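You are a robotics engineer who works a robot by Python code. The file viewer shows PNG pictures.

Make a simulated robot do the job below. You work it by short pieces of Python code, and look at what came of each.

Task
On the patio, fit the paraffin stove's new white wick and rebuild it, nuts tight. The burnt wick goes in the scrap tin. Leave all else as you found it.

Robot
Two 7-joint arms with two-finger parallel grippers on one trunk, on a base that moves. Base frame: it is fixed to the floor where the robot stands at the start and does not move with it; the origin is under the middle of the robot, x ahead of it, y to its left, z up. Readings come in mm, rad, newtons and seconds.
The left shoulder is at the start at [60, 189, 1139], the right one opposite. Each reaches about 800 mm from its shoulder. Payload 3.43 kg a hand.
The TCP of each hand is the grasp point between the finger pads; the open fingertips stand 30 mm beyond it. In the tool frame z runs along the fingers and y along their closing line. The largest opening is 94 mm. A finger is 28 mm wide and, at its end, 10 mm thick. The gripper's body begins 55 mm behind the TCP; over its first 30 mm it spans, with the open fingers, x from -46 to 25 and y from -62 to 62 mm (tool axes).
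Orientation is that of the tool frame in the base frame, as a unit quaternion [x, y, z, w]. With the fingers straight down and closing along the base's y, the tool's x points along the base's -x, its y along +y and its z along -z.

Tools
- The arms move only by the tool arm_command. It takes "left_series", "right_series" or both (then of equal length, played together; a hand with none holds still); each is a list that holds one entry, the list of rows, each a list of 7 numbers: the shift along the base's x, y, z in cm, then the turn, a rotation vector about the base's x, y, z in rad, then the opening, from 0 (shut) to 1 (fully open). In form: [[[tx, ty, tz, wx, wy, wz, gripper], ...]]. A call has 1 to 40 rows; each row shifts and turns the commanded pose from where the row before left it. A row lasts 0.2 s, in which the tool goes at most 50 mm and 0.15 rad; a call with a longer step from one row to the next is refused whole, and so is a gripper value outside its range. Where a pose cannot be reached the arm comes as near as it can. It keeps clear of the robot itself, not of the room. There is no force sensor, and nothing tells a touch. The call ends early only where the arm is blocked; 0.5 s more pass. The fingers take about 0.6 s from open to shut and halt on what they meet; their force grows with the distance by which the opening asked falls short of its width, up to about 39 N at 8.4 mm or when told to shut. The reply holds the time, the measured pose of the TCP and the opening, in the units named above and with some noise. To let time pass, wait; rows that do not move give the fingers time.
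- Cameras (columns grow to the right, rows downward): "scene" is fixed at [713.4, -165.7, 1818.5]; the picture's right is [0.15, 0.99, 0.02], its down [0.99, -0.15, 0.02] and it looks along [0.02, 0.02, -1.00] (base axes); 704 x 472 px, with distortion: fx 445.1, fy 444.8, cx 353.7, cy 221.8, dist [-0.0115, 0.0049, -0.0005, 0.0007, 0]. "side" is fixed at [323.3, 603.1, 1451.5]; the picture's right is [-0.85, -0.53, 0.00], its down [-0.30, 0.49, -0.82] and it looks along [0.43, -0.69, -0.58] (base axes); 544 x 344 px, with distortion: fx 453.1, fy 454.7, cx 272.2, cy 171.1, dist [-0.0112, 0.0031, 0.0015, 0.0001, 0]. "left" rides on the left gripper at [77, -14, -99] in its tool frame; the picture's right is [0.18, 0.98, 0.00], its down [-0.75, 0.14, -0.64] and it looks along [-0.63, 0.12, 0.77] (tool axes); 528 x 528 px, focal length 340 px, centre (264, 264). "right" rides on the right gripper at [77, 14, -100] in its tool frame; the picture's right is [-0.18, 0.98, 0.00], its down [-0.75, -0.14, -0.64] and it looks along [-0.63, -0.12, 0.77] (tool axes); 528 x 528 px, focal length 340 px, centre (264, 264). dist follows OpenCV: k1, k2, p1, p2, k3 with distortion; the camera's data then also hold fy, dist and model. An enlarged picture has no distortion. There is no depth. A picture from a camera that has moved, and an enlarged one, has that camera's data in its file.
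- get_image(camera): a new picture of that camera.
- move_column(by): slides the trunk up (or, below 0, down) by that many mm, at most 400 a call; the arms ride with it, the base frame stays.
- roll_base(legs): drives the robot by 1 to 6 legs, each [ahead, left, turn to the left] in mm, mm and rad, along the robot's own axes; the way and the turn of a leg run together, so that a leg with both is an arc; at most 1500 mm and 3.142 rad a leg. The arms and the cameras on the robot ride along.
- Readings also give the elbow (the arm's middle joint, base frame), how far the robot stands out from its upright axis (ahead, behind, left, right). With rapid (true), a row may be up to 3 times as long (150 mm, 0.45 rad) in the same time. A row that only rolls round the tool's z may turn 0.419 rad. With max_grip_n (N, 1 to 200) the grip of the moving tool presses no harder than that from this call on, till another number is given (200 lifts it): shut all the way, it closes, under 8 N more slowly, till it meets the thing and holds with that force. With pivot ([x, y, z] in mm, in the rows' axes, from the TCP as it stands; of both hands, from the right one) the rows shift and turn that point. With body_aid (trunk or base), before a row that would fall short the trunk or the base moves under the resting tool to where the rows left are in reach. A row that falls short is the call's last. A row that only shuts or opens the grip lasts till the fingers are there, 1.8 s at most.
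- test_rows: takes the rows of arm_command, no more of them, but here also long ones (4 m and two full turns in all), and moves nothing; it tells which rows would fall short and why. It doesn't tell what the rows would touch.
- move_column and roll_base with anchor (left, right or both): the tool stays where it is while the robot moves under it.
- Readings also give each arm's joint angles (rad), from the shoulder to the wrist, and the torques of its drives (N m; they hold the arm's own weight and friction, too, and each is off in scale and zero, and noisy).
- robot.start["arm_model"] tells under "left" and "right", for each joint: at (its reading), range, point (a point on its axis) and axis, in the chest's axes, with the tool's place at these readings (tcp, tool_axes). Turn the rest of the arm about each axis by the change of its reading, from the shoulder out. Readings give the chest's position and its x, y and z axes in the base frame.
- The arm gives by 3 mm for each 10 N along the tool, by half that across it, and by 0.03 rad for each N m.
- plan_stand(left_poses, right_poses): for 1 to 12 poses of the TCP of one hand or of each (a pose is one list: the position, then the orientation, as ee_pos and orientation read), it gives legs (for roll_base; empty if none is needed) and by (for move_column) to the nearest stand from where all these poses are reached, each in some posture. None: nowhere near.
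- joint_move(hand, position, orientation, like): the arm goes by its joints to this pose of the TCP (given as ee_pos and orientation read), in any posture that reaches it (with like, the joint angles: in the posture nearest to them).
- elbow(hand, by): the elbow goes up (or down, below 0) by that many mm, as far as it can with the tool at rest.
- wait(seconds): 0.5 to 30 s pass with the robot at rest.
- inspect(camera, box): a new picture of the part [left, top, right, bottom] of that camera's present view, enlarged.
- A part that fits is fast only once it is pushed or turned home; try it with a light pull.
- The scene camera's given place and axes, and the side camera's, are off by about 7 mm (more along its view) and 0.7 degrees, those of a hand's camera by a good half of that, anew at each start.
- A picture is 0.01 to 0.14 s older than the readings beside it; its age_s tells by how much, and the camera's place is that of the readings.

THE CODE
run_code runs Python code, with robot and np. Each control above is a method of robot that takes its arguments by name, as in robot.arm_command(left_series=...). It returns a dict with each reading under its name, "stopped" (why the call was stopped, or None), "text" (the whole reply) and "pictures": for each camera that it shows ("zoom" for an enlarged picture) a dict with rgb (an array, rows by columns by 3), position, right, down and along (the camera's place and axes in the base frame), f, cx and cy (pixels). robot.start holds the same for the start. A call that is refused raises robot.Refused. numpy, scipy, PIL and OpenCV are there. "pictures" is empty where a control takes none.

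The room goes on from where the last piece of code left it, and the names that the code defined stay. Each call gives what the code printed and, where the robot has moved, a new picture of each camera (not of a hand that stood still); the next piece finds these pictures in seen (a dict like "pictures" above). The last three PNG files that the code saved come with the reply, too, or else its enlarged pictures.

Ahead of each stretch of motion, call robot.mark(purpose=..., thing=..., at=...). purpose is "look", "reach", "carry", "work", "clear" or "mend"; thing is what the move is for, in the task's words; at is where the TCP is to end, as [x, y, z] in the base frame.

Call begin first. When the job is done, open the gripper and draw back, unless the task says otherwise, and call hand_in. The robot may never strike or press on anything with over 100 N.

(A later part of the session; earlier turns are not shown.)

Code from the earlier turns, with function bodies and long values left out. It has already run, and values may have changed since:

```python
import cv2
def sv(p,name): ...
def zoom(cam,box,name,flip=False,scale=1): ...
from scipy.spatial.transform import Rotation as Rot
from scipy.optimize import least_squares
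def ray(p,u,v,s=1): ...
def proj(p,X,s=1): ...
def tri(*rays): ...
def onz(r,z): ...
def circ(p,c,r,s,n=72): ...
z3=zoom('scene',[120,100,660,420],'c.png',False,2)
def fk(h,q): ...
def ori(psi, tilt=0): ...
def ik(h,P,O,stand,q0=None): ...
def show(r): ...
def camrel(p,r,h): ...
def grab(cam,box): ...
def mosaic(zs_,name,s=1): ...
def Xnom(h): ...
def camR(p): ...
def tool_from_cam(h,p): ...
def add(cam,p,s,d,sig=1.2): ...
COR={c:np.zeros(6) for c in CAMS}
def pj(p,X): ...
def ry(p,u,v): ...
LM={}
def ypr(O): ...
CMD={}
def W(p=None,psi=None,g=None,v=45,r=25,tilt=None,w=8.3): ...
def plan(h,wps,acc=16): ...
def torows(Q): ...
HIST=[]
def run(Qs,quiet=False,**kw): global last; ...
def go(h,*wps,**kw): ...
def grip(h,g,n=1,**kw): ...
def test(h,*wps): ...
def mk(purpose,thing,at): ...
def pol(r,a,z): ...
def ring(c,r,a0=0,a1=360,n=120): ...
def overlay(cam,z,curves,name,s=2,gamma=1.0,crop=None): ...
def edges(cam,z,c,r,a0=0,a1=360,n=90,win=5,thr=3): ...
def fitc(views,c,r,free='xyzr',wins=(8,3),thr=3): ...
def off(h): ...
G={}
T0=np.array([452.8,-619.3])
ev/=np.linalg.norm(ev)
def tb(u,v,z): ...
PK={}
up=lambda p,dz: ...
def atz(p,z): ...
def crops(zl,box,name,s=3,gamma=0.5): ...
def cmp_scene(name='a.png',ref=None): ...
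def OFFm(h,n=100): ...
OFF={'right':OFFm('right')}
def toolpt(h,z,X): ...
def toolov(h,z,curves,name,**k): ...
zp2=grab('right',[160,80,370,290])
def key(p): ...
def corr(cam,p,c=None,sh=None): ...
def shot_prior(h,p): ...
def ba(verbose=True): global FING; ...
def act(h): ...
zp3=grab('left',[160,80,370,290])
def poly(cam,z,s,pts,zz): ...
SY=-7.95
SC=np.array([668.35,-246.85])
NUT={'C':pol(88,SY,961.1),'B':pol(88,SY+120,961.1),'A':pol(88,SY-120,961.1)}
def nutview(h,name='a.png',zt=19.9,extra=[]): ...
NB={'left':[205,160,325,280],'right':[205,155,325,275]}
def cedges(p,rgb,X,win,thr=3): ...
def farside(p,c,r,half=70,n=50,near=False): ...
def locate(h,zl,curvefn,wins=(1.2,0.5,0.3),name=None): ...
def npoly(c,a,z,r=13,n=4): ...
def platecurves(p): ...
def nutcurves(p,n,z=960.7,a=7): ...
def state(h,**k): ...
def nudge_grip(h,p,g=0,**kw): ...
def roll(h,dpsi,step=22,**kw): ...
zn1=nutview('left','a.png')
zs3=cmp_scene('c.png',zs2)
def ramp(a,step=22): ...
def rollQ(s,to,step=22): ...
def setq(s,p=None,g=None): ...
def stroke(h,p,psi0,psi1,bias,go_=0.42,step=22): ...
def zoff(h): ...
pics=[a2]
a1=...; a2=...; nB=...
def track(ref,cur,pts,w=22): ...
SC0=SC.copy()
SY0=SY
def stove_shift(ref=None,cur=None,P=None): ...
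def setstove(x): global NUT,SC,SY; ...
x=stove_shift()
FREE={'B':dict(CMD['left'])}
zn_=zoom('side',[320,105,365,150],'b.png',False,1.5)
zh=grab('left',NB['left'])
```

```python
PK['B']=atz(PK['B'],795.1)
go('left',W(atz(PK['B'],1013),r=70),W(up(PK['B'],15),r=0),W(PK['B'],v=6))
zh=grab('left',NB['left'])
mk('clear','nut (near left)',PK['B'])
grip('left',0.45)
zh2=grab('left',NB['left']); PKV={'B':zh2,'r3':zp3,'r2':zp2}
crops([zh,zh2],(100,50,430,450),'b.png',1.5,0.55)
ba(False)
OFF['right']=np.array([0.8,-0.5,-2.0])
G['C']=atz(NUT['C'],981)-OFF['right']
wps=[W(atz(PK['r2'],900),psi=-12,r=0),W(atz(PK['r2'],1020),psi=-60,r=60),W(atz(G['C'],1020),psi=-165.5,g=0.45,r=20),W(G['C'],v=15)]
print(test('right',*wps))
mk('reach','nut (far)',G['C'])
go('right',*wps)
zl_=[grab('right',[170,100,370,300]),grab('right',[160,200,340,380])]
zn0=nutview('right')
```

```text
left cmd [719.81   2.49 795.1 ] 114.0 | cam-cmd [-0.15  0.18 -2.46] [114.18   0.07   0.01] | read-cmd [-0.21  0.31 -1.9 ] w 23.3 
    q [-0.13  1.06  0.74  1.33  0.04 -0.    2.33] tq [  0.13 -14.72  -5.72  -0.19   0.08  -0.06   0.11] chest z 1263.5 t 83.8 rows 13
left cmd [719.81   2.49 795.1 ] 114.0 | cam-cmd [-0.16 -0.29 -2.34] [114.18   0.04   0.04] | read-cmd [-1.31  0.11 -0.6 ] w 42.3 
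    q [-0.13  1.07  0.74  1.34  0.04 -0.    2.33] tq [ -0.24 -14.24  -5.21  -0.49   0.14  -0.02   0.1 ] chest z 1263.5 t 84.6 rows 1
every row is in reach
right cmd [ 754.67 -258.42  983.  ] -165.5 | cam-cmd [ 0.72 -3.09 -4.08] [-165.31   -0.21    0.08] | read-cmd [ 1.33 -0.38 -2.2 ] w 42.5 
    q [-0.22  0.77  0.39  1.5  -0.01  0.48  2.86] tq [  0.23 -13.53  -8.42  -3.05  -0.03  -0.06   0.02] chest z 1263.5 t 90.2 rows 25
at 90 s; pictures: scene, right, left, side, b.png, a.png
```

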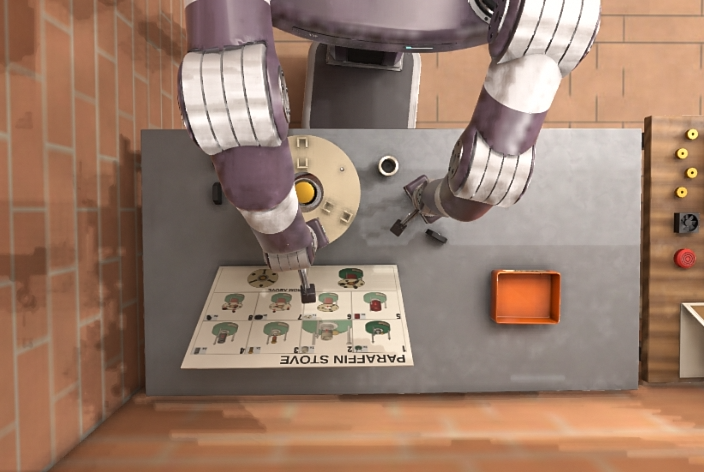

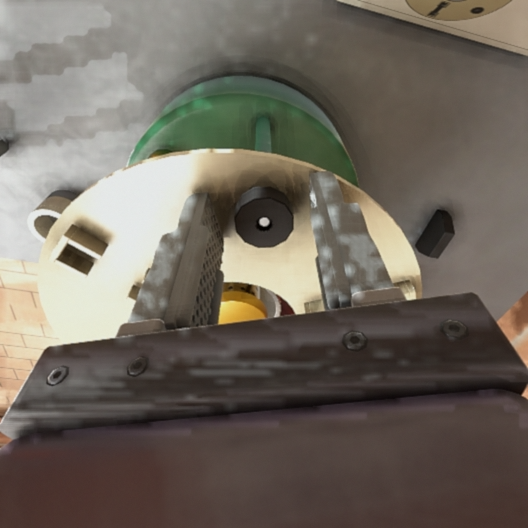

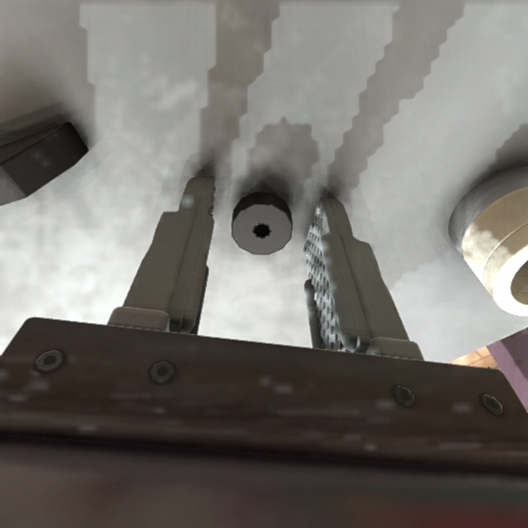

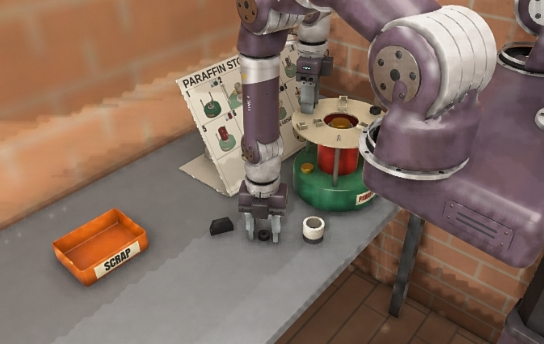

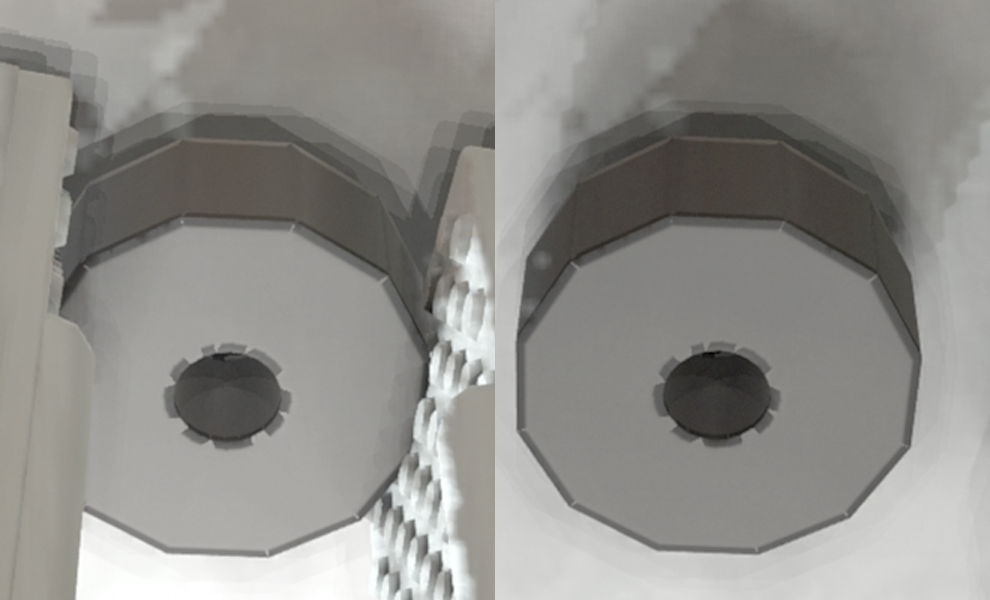

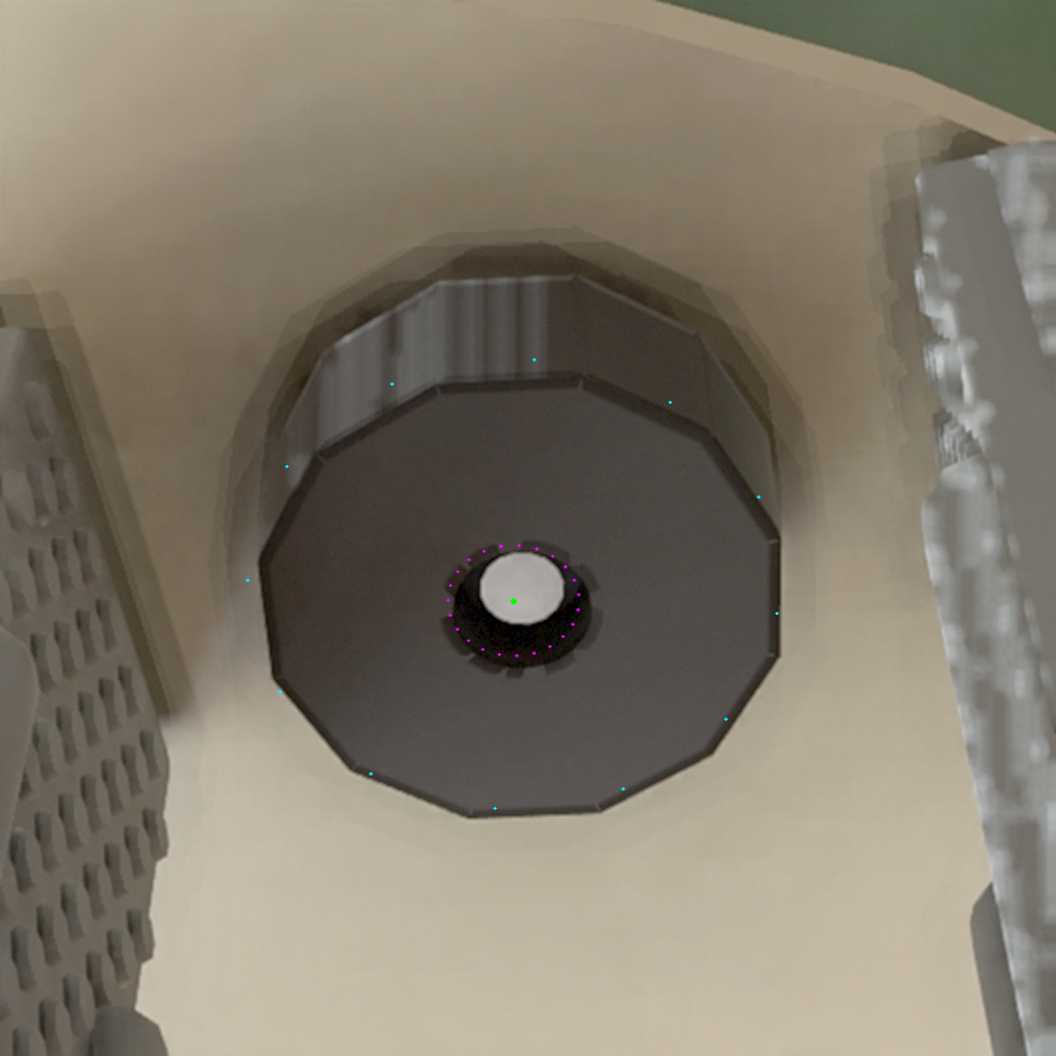

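```python
zl_=[grab('right',[170,110,370,330]),grab('right',[20,130,240,350])]
locate('right',zl_,lambda p:platecurves(p)+nutcurves(p,'C',a=SY+15),name='a.png')
print(act('right')-atz(NUT['C'],981))
```

```text
shot [-0.04 -3.65  0.62 -0.29  3.    0.49] n 189 med mm 0.06 tcp [ 755.11 -258.51  979.42]
[-0.37  0.41 -1.58]
at 90 s; pictures: a.png
```

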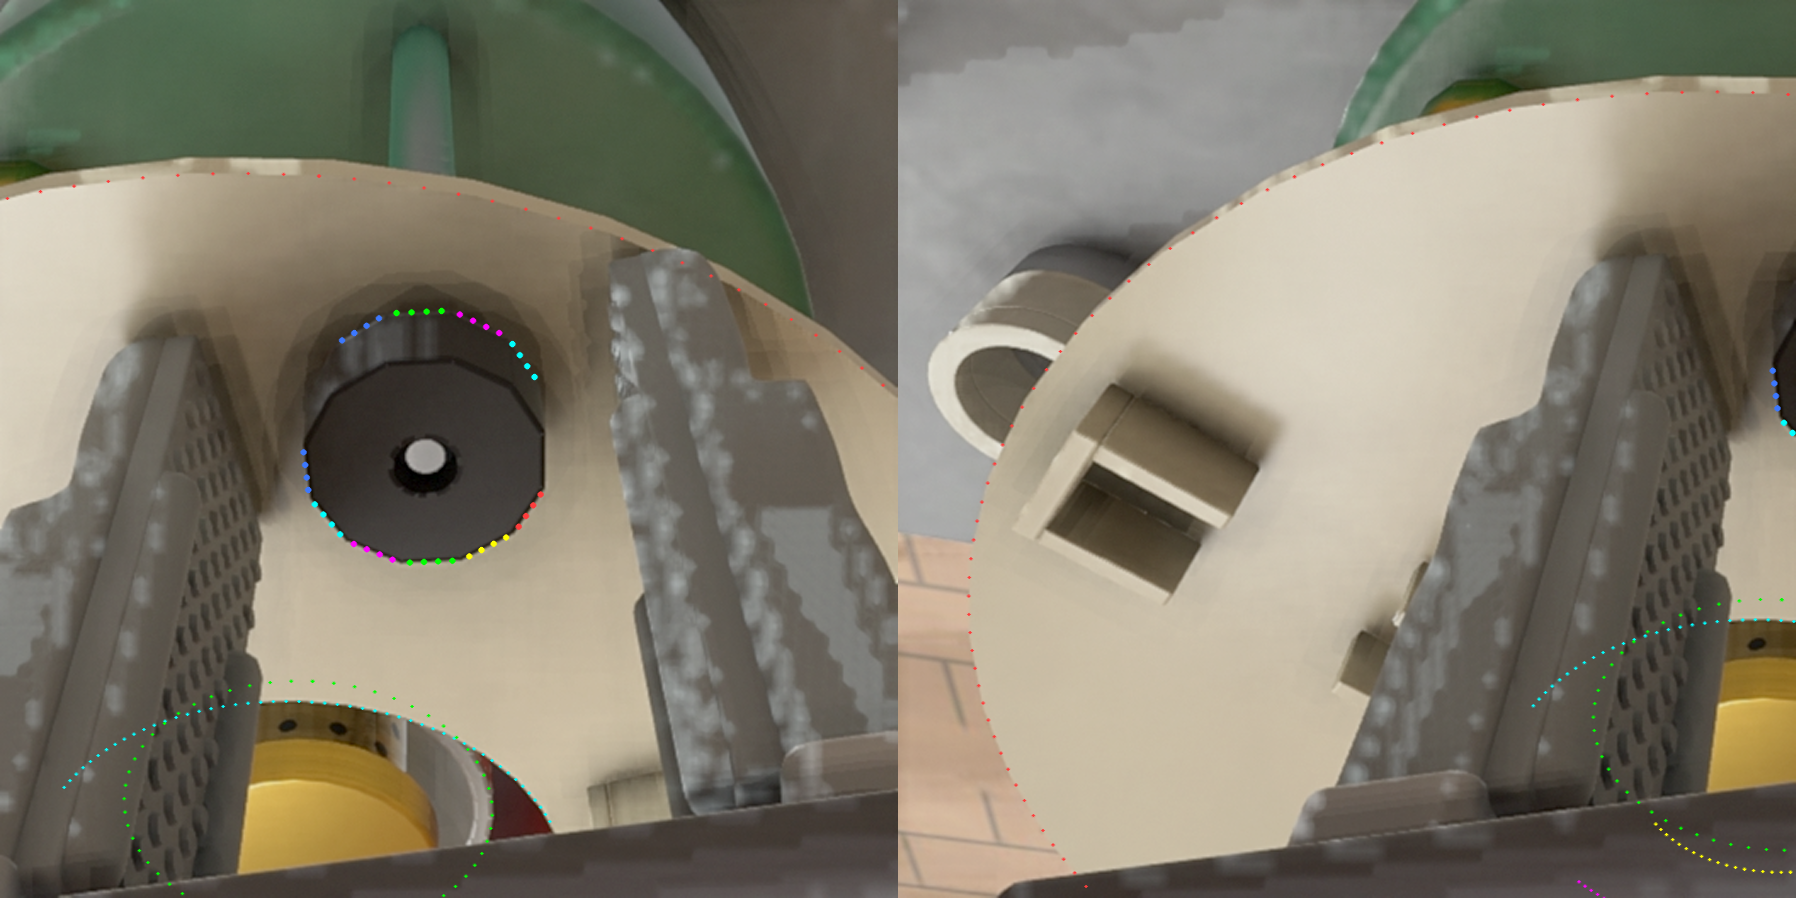

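```python
def unscrew(h,p,psi0,psi1,n=5):
    pics=[]
    nudge_grip(h,p); pics.append(grab(h,NB[h]))
    Q=[state(h)]; Q+=rollQ(Q[-1],psi0+30,15); Q+=rollQ(Q[-1],psi1) 
    Q=[state(h)]+[state(h,psi=psi0+x) for x in np.r_[5,12,22,22+np.cumsum([15]+[(psi1-psi0-22-15-23)/12]*12+[15,8])]]
    run({h:np.array(Q)},quiet=True)
    for k in range(1,n):
        a1,a2=stroke(h,up(p,0.875*k+0.2),psi0,psi1,2.2 if k==n-1 else 0,go_=0.38); pics.append(a2)
    return pics
G['C']=CMD['right']['p']+[0.3,-0.35,1.0]
mk('work','nut (far)',up(G['C'],6))
picsC=unscrew('right',G['C'],-165.5,149.5)
print(zoff('right'))
crops(picsC,(130,110,400,430),'a.png',1.4,0.55)
zn_=zoom('side',[290,80,335,125],'b.png',False,1.5)
```

```text
right cmd [ 754.97 -258.77  984.  ] -165.5 | cam-cmd [ 0.05 -1.87 -2.87] [-165.37   -0.17    0.08] | read-cmd [ 0.83 -0.73 -1.8 ] w 23.3 
    q [-0.22  0.77  0.39  1.5  -0.01  0.49  2.86] tq [  2.   -14.54  -8.78  -2.25  -0.32   0.71  -0.09] chest z 1263.8 t 91.6 rows 2
right cmd [ 754.97 -258.77  985.08] 149.5 | cam-cmd [-1.42 -1.09 -0.53] [149.99  -0.05   0.02] | read-cmd [-1.17 -1.03 -0.28] w 23.3 
    q [-0.22  0.71  0.47  1.45  0.    0.5  -2.65] tq [  1.5  -12.64  -7.95  -2.58  -0.41  -0.05   0.  ] chest z 1264.1 t 104.1 rows 17
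right cmd [ 754.97 -258.77  985.95] 149.5 | cam-cmd [-1.48 -2.24 -0.28] [150.11  -0.05  -0.11] | read-cmd [0.23 0.57 0.55] w 23.3 
    q [-0.22  0.7   0.5   1.43  0.    0.51 -2.65] tq [  0.13 -11.03  -6.98  -2.09   0.03  -0.05  -0.02] chest z 1264.1 t 112.8 rows 17
right cmd [ 754.97 -258.77  986.83] 149.5 | cam-cmd [-0.99 -1.59 -0.34] [149.75  -0.09   0.24] | read-cmd [2.33 0.77 0.97] w 23.3 
    q [-0.22  0.69  0.52  1.41 -0.01  0.52 -2.64] tq [  0.08 -11.86  -7.45  -2.63   0.     0.08   0.02] chest z 1264.1 t 121.3 rows 17
right cmd [ 754.97 -258.77  989.9 ] 149.5 | cam-cmd [ 0.05 -2.17 -0.62] [150.02  -0.18   0.21] | read-cmd [ 0.63 -1.03 -1.9 ] w 23.3 
    q [-0.22  0.68  0.53  1.41 -0.    0.53 -2.64] tq [ -0.02 -13.18  -8.77  -3.59   0.03  -0.06   0.1 ] chest z 1264.1 t 130.3 rows 18
-1.2613659679821012
at 130 s; pictures: scene, right, side, a.png, b.png
```

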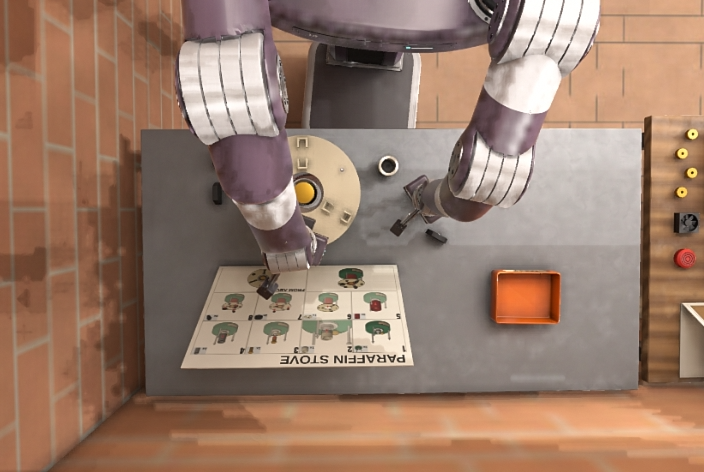

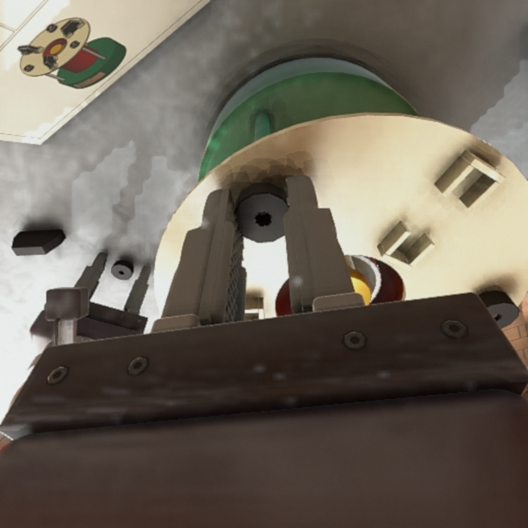

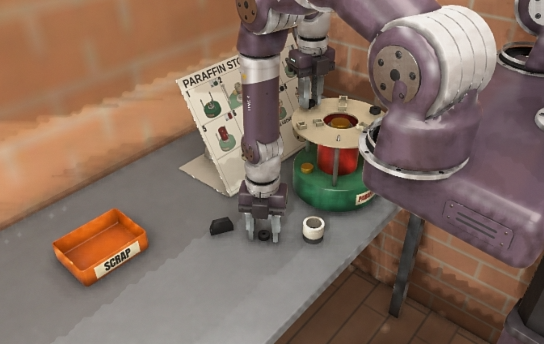

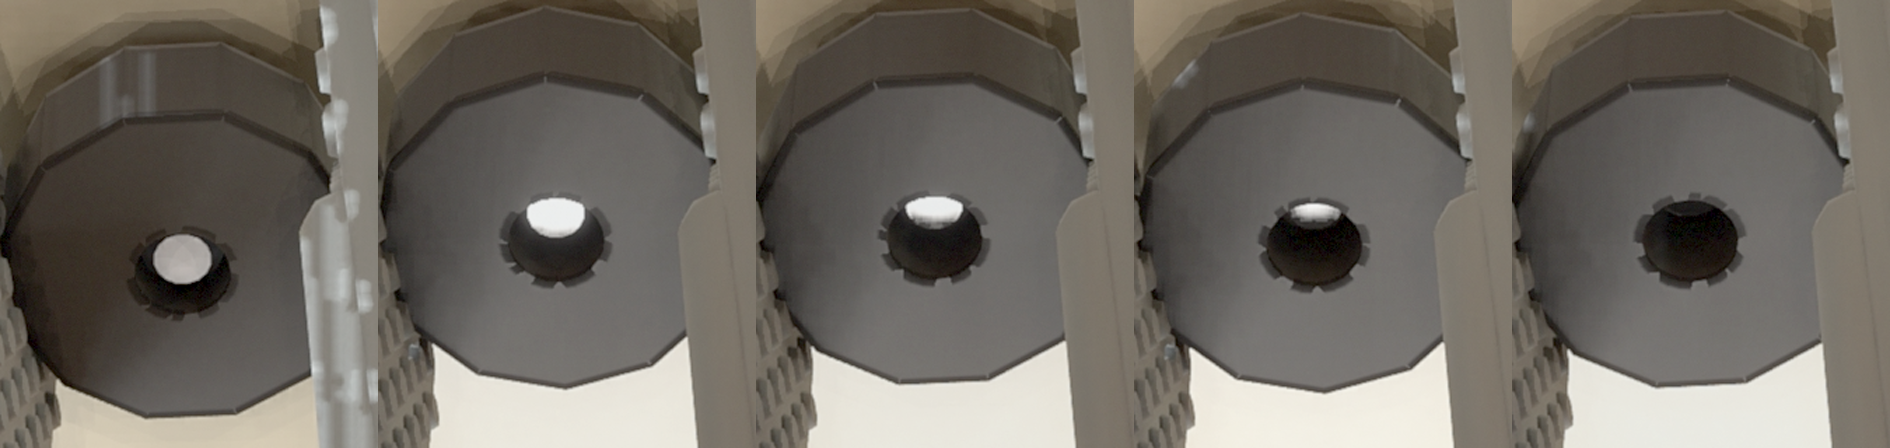

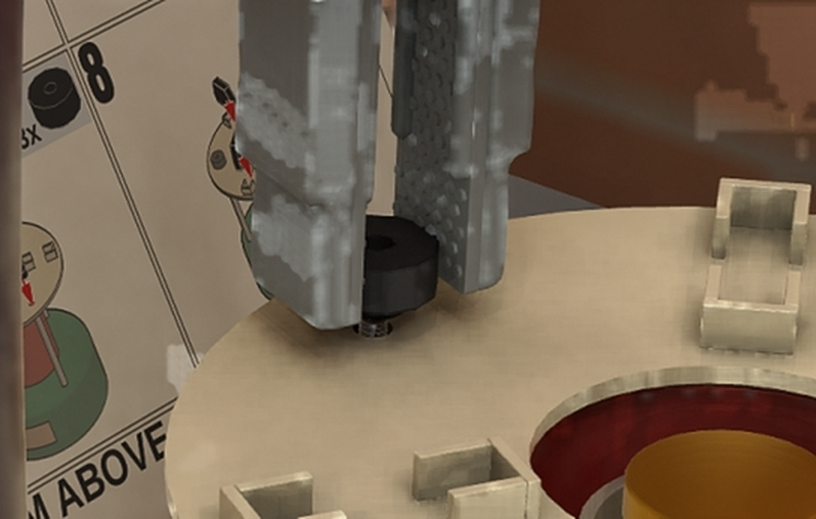

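```python
zs4=cmp_scene('a.png',zs3)
P_=np.array([np.r_[SC0+r*np.array([np.cos(np.radians(SY0+a)),np.sin(np.radians(SY0+a))]),955] for a in(180,60) for r in(52,98)])
x=stove_shift(cur=zs4,P=P_)
for x_ in HIST[-11:]: print(x_[1]['p'],x_[1]['psi'],(tool_from_cam('right',x_[3])[0]+x_[2]['right_ee_pos'])/2-x_[1]['p'],x_[2]['right_joint torques'],x_[2]['right_gripper_width'])
```

```text
stove shift [0.57 0.42] deg -0.34 q [0.91 0.96 0.89 0.94] res 0.1
[ 754.67 -258.42  983.  ] -165.5 [ 1.08 -1.27 -3.07] [0.23, -13.53, -8.42, -3.05, -0.03, -0.06, 0.02] 42.5
[ 754.97 -258.77  984.  ] -165.5 [ 0.47 -0.87 -2.31] [2.0, -14.54, -8.78, -2.25, -0.32, 0.71, -0.09] 23.3
[ 754.97 -258.77  984.  ] 149.5 [ 1.   -2.7  -1.35] [0.02, -12.71, -8.16, -2.49, -0.07, 0.73, 0.01] 23.3
[ 754.97 -258.77  985.08] -165.5 [-1.02 -1.31 -1.13] [-0.25, -13.41, -8.64, -3.3, 0.08, -0.1, 0.01] 23.3
[ 754.97 -258.77  985.08] 149.5 [-1.07 -0.85 -0.35] [1.5, -12.64, -7.95, -2.58, -0.41, -0.05, 0.0] 23.3
[ 754.97 -258.77  985.95] -165.5 [-0.13 -1.81 -1.08] [0.38, -12.6, -8.05, -2.72, -0.06, -0.01, -0.02] 23.3
[ 754.97 -258.77  985.95] 149.5 [-0.48 -0.72  0.14] [0.13, -11.03, -6.98, -2.09, 0.03, -0.05, -0.02] 23.3
[ 754.97 -258.77  986.83] -165.5 [ 1.31 -1.25 -0.91] [-0.11, -12.15, -8.55, -3.28, -0.09, -0.1, 0.01] 23.3
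[ 754.97 -258.77  986.83] 149.5 [ 0.71 -0.37  0.3 ] [0.08, -11.86, -7.45, -2.63, 0.0, 0.08, 0.02] 23.3
[ 754.97 -258.77  987.7 ] -165.5 [ 0.01 -2.02 -1.27] [0.15, -12.96, -9.34, -3.86, -0.08, 0.03, -0.02] 23.3
[ 754.97 -258.77  989.9 ] 149.5 [ 0.34 -1.6  -1.26] [-0.02, -13.18, -8.77, -3.59, 0.03, -0.06, 0.1] 23.3
at 130 s; pictures: a.png
```

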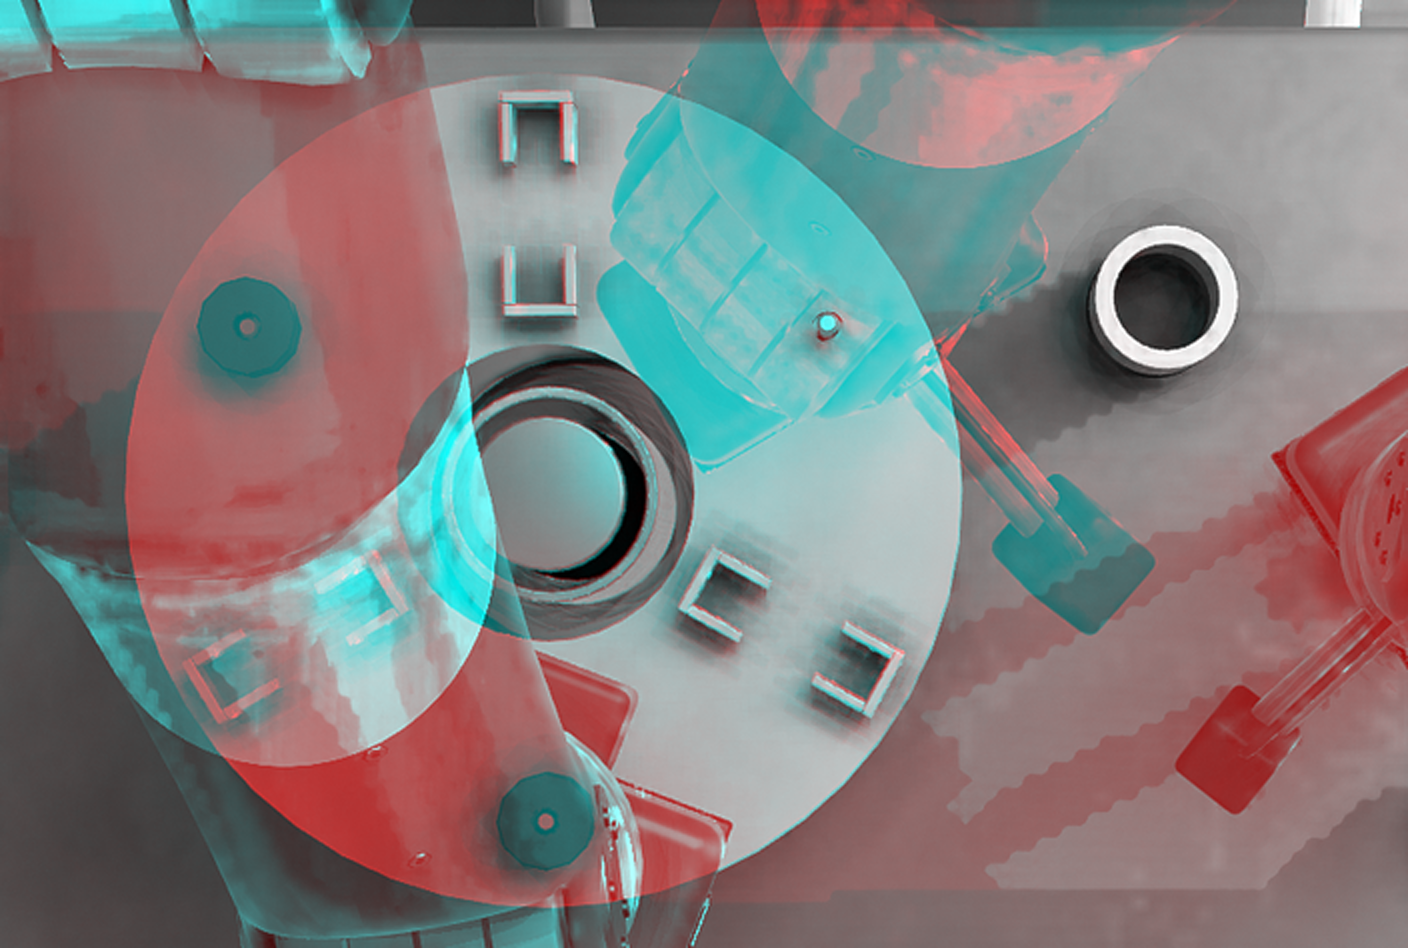

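```python
setstove(x)
pw=corr('scene',z3); Xw=onz(ry(pw,245/2,100/2),0); print('wall v',(Xw[:2]-T0)@ev)
FREE['C']=dict(CMD['right'])
PK['C']=tb(240,180,0)
mk('carry','nut (far)',atz(PK['C'],797))
go('right',W(up(CMD['right']['p'],24),v=5))
zh=grab('right',NB['right'])
zn_=zoom('side',[290,80,335,125],'b.png',False,1.5)
def nutfit(h,z,x0=(0,0,20,0)):
    # nut pose in the tool frame: x,y,z of top, angle
    P,O=tool_from_cam(h,z); p=corr(h,z,sh=np.zeros(6)); x=np.array(x0,float)
    def curves(x,n=6):
        out=[]
        for zz,far in ((x[2]+.4,True),(x[2]+10.4,False)):
            for s in npoly(x[:2],x[3],zz,n=n):
                m=s.mean(0)-[x[0],x[1],0]
                if (far and m[0]<-5) or (not far and m[0]>7): out.append(s)
        return [P+s@O.T for s in out]
    best=None
    for a in (0,10,20):
      for dx in (-2,0,2):
        x=np.array(x0,float); x[3]=a; x[0]+=dx
        for win in (14,6,3):
            cs=curves(x); E=[cedges(p,z['rgb'],X,win) for X in cs]
            idx=[[int(np.argmin(np.linalg.norm(X-e[:3],axis=1))) for e in Ee] for X,Ee in zip(cs,E)]
            x_=x.copy(); allc=lambda y:[P+(Rot.from_euler('z',y[3]-x_[3],degrees=True).apply((X-P)@O-[x_[0],x_[1],x_[2]])+y[:3])@O.T for X in cs]
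            def f(y): return np.r_[np.concatenate([np.sum((pj(p,X[i])-e[:,3:5])*e[:,5:7],1) for X,i,e in zip(allc(y),idx,E) if len(i)]),(y[2]-x0[2])/2]
            s=least_squares(f,x,loss='cauchy',f_scale=1); x=s.x
        sc=np.sum(np.abs(s.fun)<1)
        if best is None or sc>best[0]: best=(sc,x.copy())
    print('nut in tool',best[1],'inl',best[0]); return best[1]
nC=nutfit('right',zh,(1,0,21.5,0)); nutfit('right',picsC[0]); nutfit('left',PKV['B']); nutfit('left',zn1)
toolov('right',zh,npoly(nC,nC[3],nC[2]+.4),'a.png',s=1.5,gamma=0.55);
```

```text
wall v -49.163518470161414
right cmd [ 754.97 -258.77 1013.9 ] 149.5 | cam-cmd [ 0.29 -2.64 -1.2 ] [149.76  -0.22   0.17] | read-cmd [ 0.93 -1.33 -2.2 ] w 23.3 
    q [-0.22  0.62  0.52  1.44 -0.    0.57 -2.64] tq [  0.17 -12.57  -9.41  -3.95  -0.02   0.11   0.05] chest z 1264.1 t 131.7 rows 5
nut in tool [ 0.22  1.12 21.91  7.21] inl 43
nut in tool [-0.98  1.18 19.6   7.59] inl 43
nut in tool [-1.08 -0.35 19.91 -7.52] inl 44
nut in tool [-0.22  0.01 20.24 29.75] inl 37
at 132 s; pictures: scene, right, side, b.png, a.png
```

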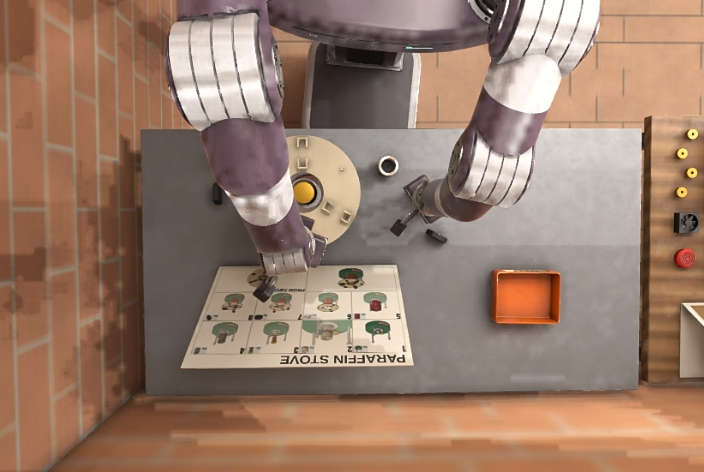

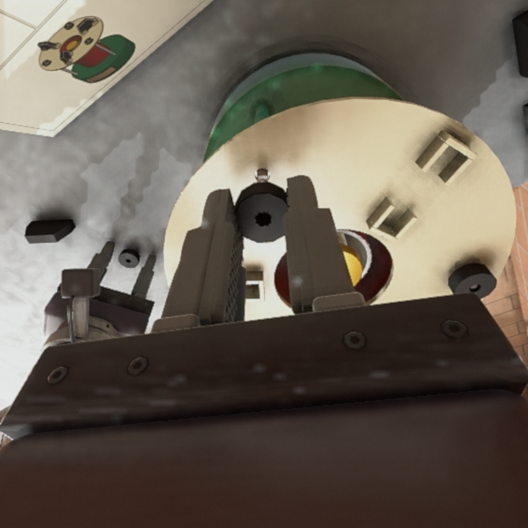

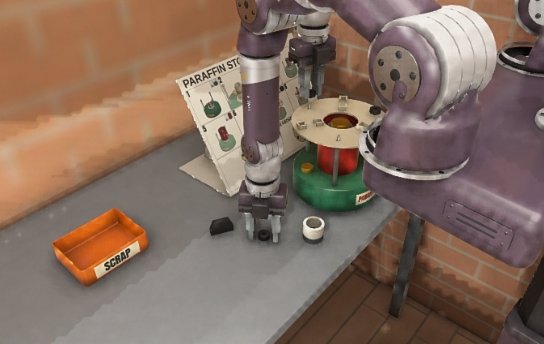

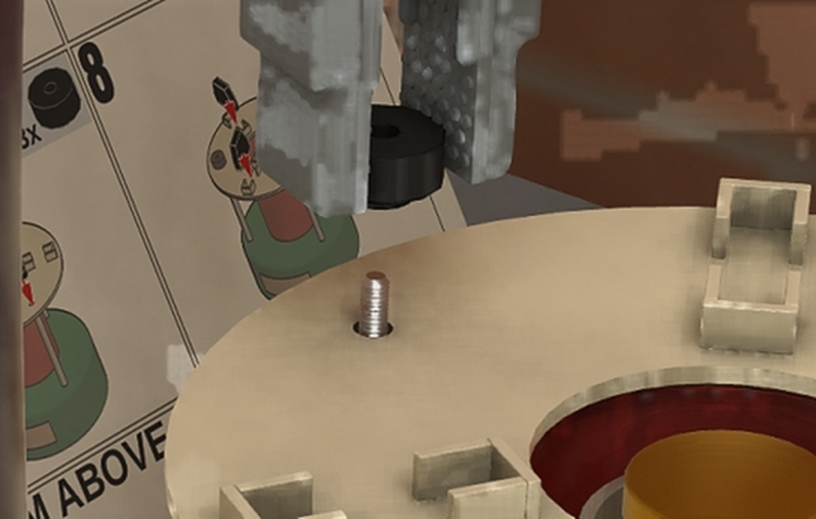

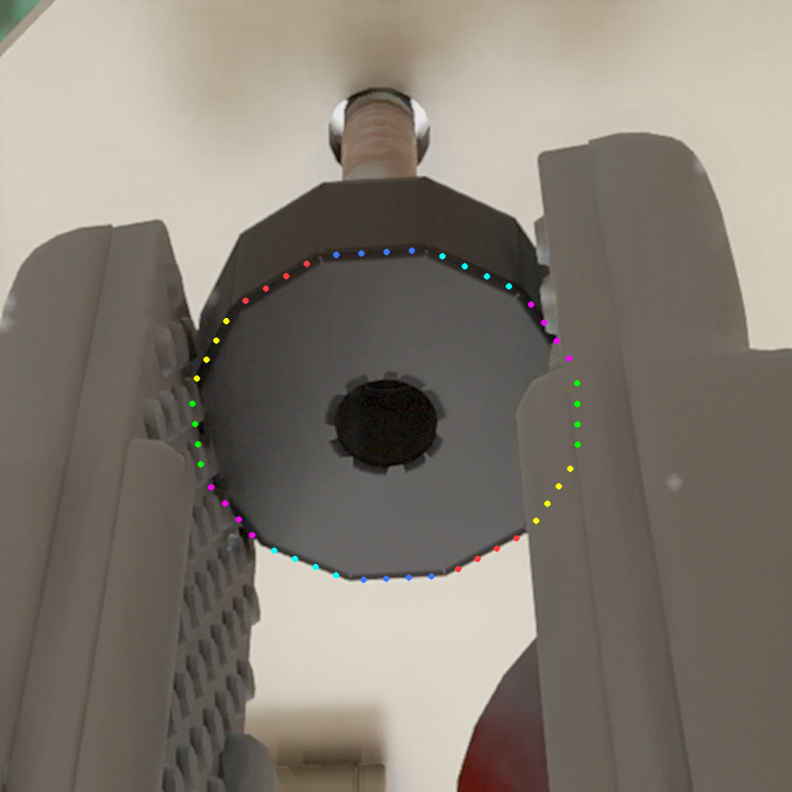

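```python
XN={h:Xnom(h) for h in ['left','right']}
def Xnom(h): return XN[h]
print(XN['left'][0],XN['right'][0]); ba(False); print(LM['hA'],LM['hB'],LM['hC'],COR)
nC=nutfit('right',zh,(0,0,21.5,0)); nutfit('left',zn1)
PK['C']=tb(235,180,759.7+nC[2]+14+0.3+2.0)
wps=[W(atz(PK['C'],1014),psi=127,r=70),W(up(PK['C'],15),r=0),W(PK['C'],v=6)]
print(test('right',*wps))
go('right',*wps)
zh=grab('right',NB['right'])
mk('clear','nut (far)',PK['C'])
grip('right',0.45)
PKV['C']=grab('right',NB['right']); PKPSI={'B':114,'C':127}
nutfit('right',PKV['C'],(0,0,21.5,0))
G['A']=atz(NUT['A'],981)-[0.8,-0.3,-2.0]
print(test('right',W(atz(PK['C'],900),psi=120,r=0),W(atz(PK['C'],1020),psi=60,r=60),W(atz(G['A'],1020),psi=-165.8,g=0.45,r=20),W(G['A'],v=15)))
```

```text
[  77.1   -14.72 -100.59] [ 77.18  14.33 -99.36]
[ 614.02 -316.65  960.52] [ 635.27 -165.47  960.45] [ 755.34 -259.2   960.53] {'scene': array([-11.1 ,  -3.31,   4.72,  -5.09,   0.2 ,  -3.95]), 'side': array([-2.43, -5.32,  2.22,  3.27,  1.66, -2.1 ]), 'left': array([ 6.9 ,  3.15,  2.93,  0.43, -2.14,  3.59]), 'right': array([ 1.3 ,  2.25,  2.24, -0.12,  1.35, -4.24])}
nut in tool [ 0.51  0.01 21.91  7.19] inl 43
nut in tool [-0.3   0.07 20.37 -0.09] inl 37
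every row is in reach
right cmd [ 712.3  -476.87  797.91] 127.0 | cam-cmd [-0.21 -2.22  0.54] [127.16   0.01  -0.06] | read-cmd [ 1.3  -0.83 -1.11] w 23.3 
    q [ 0.3   1.33  0.46  0.93  0.    0.43 -2.76] tq [ -0.12 -15.12  -7.83  -2.76  -0.01   0.    -0.01] chest z 1263.9 t 134.9 rows 14
right cmd [ 712.3  -476.87  797.91] 127.0 | cam-cmd [-0.48 -2.48  0.09] [127.16  -0.03  -0.04] | read-cmd [ 1.   -1.13 -1.61] w 42.1 
    q [ 0.3   1.33  0.45  0.93  0.    0.43 -2.77] tq [  0.1  -14.77  -7.92  -2.85  -0.05   0.03   0.  ] chest z 1263.9 t 135.4 rows 1
nut in tool [ 0.74  0.07 23.27  7.06] inl 48
every row is in reach
at 135 s; pictures: scene, right, side, 228_zoom.png, 231_zoom.png
```

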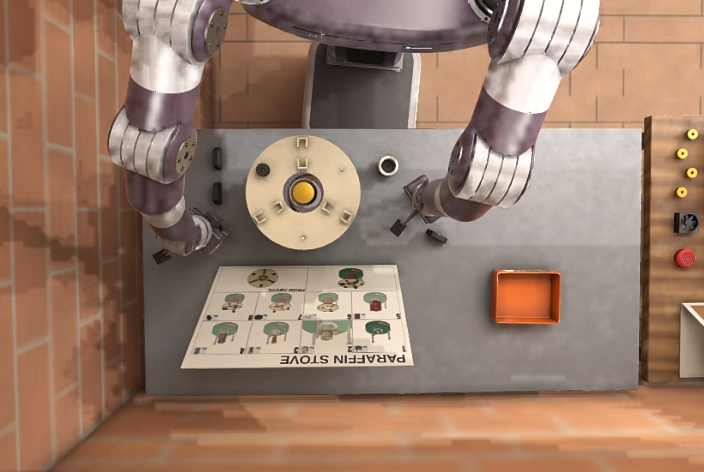

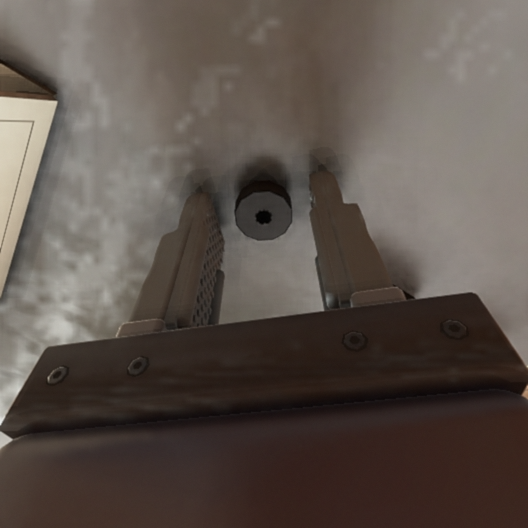

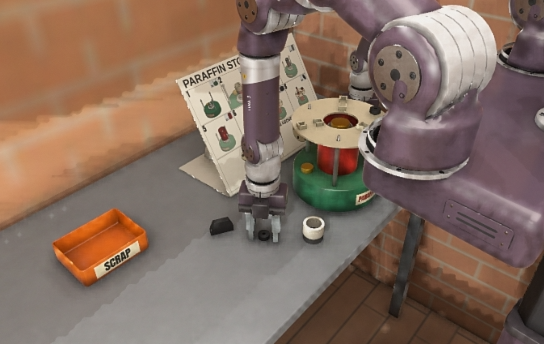

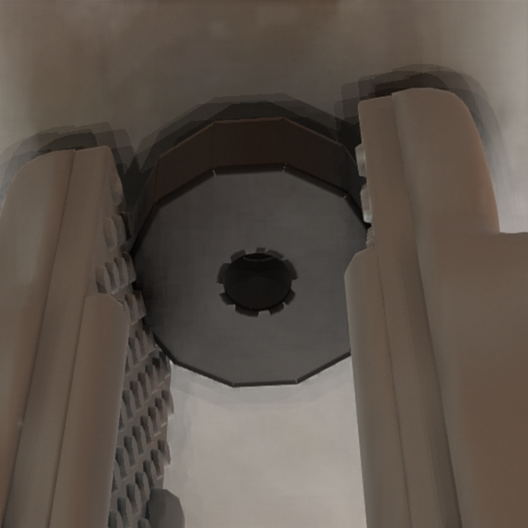

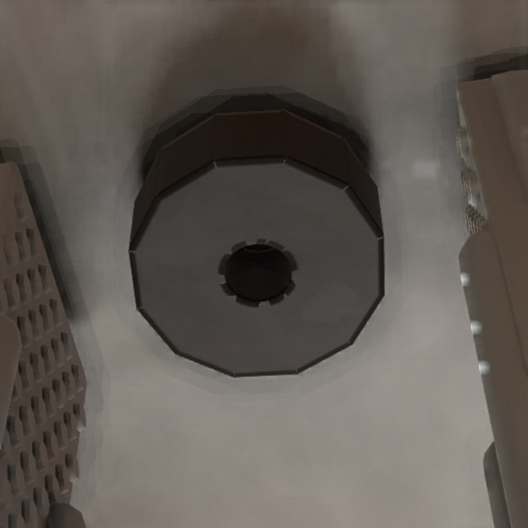

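```python
mk('reach','nut (near right)',G['A'])
go('right',W(atz(PK['C'],850),psi=115,r=0,w=20),W(atz(PK['C'],1025),psi=0,r=70,w=20),W(atz(G['A'],1025),psi=-165.8,g=0.45,r=15,w=20),W(G['A'],v=12),rapid=True)
zn0=grab('right',NB['right'])
nA=nutfit('right',zn0)
toolov('right',zn0,npoly(nA,nA[3],nA[2]+.4),'a.png',s=1.2,gamma=0.55);
```

```text
right cmd [ 613.59 -315.2   983.  ] -165.8 | cam-cmd [-0.38 -2.52 -2.09] [-165.68   -0.13   -0.32] | read-cmd [-0.49 -1.4  -0.7 ] w 42.1 
    q [-0.    0.38  0.76  1.85  0.03  0.15  2.62] tq [ 0.07 -9.49 -7.21 -1.45 -0.05  0.    0.02] chest z 1266.3 t 141.4 rows 24
nut in tool [ 0.69 -0.76 19.75  7.85] inl 39
at 141 s; pictures: scene, right, side, a.png
```

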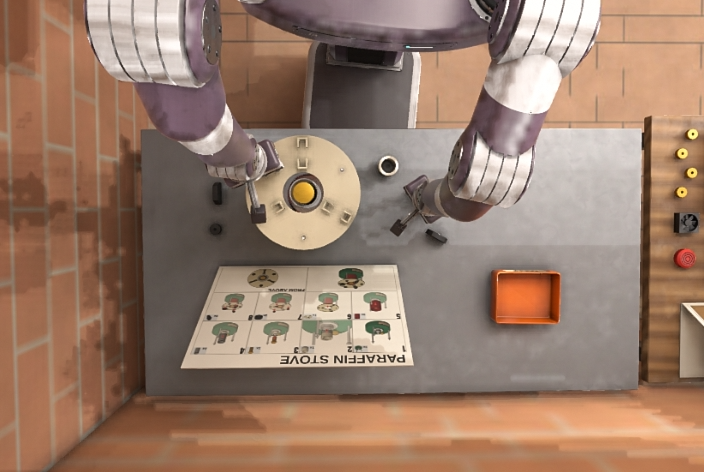

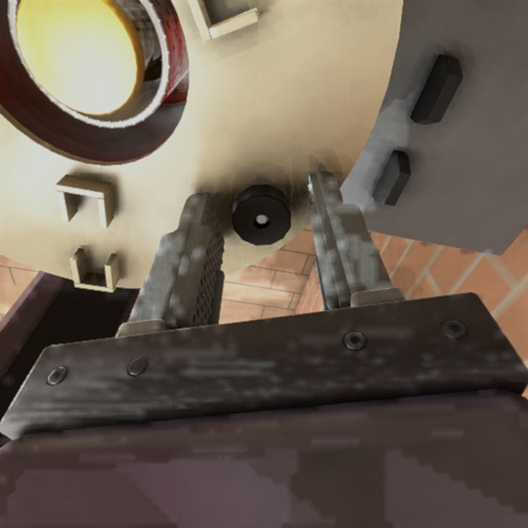

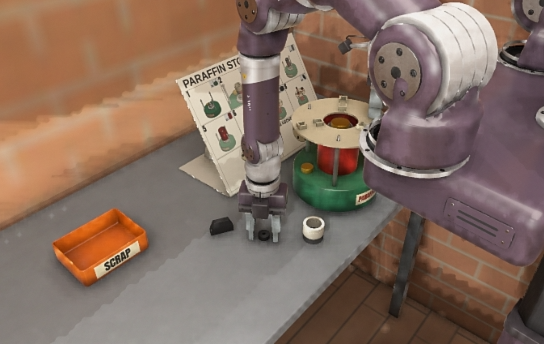

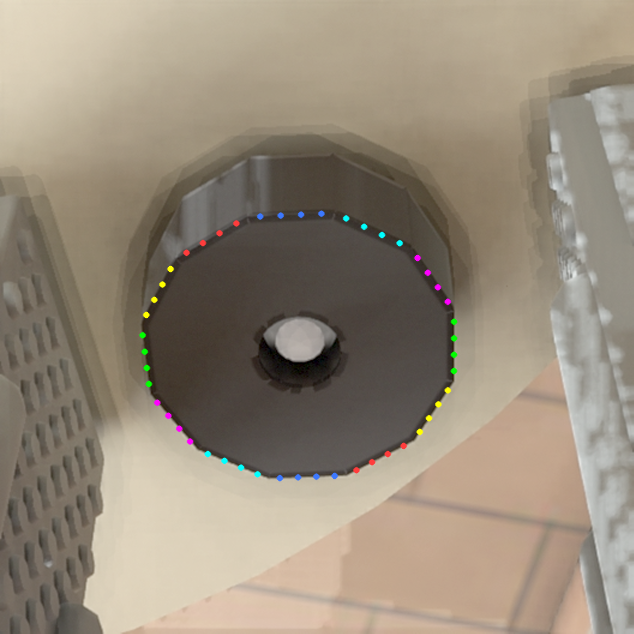

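```python
def t2w(h,v): return ori(CMD[h]['psi'],CMD[h]['tilt']).apply(v)
G['A']=CMD['right']['p']+t2w('right',[nA[0],nA[1],0])+[0,0,-0.3]
mk('work','nut (near right)',up(G['A'],6))
picsA=unscrew('right',G['A'],-165.8,149.2)
print(zoff('right'))
crops(picsA,(130,110,400,430),'a.png',1.4,0.55)
for p_ in picsA[::2]: nutfit('right',p_)
```

```text
right cmd [ 614.08 -314.29  982.7 ] -165.8 | cam-cmd [ 1.7  -2.78 -2.01] [-165.65   -0.19    0.03] | read-cmd [ 0.02 -2.21 -0.9 ] w 23.3 
    q [-0.01  0.38  0.75  1.85 -0.02  0.15  2.68] tq [ 0.3  -9.49 -7.02 -1.43 -0.09 -0.01  0.06] chest z 1266.3 t 142.4 rows 2
right cmd [ 614.08 -314.29  983.78] 149.2 | cam-cmd [ 0.03 -3.93 -0.57] [149.54   0.71  -0.02] | read-cmd [ 0.92 -1.31 -1.28] w 23.3 
    q [-0.01  0.8  -0.02  2.34 -1.    0.   -1.84] tq [-0.32 -9.8  -4.91 -0.13 -0.1  -0.04  0.01] chest z 1260.2 t 155.2 rows 17
right cmd [ 614.08 -314.29  984.65] 149.2 | cam-cmd [ 0.24 -2.18 -1.32] [-165.74    0.58    0.17] | read-cmd [ 0.32 -0.31 -1.35] w 23.3 
    q [-0.01  0.81 -0.04  2.35  1.39  0.    1.26] tq [ 0.6  -9.91 -5.21  0.14 -0.1   0.23 -0.02] chest z 1260.6 t 160.8 rows 17
right cmd [ 614.08 -314.29  985.53] 149.2 | cam-cmd [-0.8  -2.01 -1.65] [-11.65   0.72   0.03] | read-cmd [ 0.82 -0.41 -0.43] w 24.9 
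    q [-0.01  0.85 -0.12  2.38  0.    0.04 -0.03] tq [-1.02 -9.83 -4.92 -0.87 -0.06  0.2   0.03] chest z 1260.6 t 167.3 rows 17
right cmd [ 614.08 -314.29  988.6 ] 149.2 | cam-cmd [-1.4  -2.87 -4.12] [-11.44   1.05  -0.1 ] | read-cmd [-1.38 -1.41 -2.5 ] w 24.9 
    q [-0.01  0.85 -0.13  2.39 -0.03  0.06 -0.01] tq [ -1.94 -12.11  -6.82  -2.27   0.13  -0.44   0.02] chest z 1258.4 t 176.0 rows 18
-3.3106911297277293
nut in tool [-0.36  0.08 19.53  7.27] inl 42
nut in tool [-0.77  0.11 19.94  7.26] inl 39
nut in tool [ 0.28 -0.02 20.48 12.42] inl 41
at 176 s; pictures: scene, right, side, a.png
```

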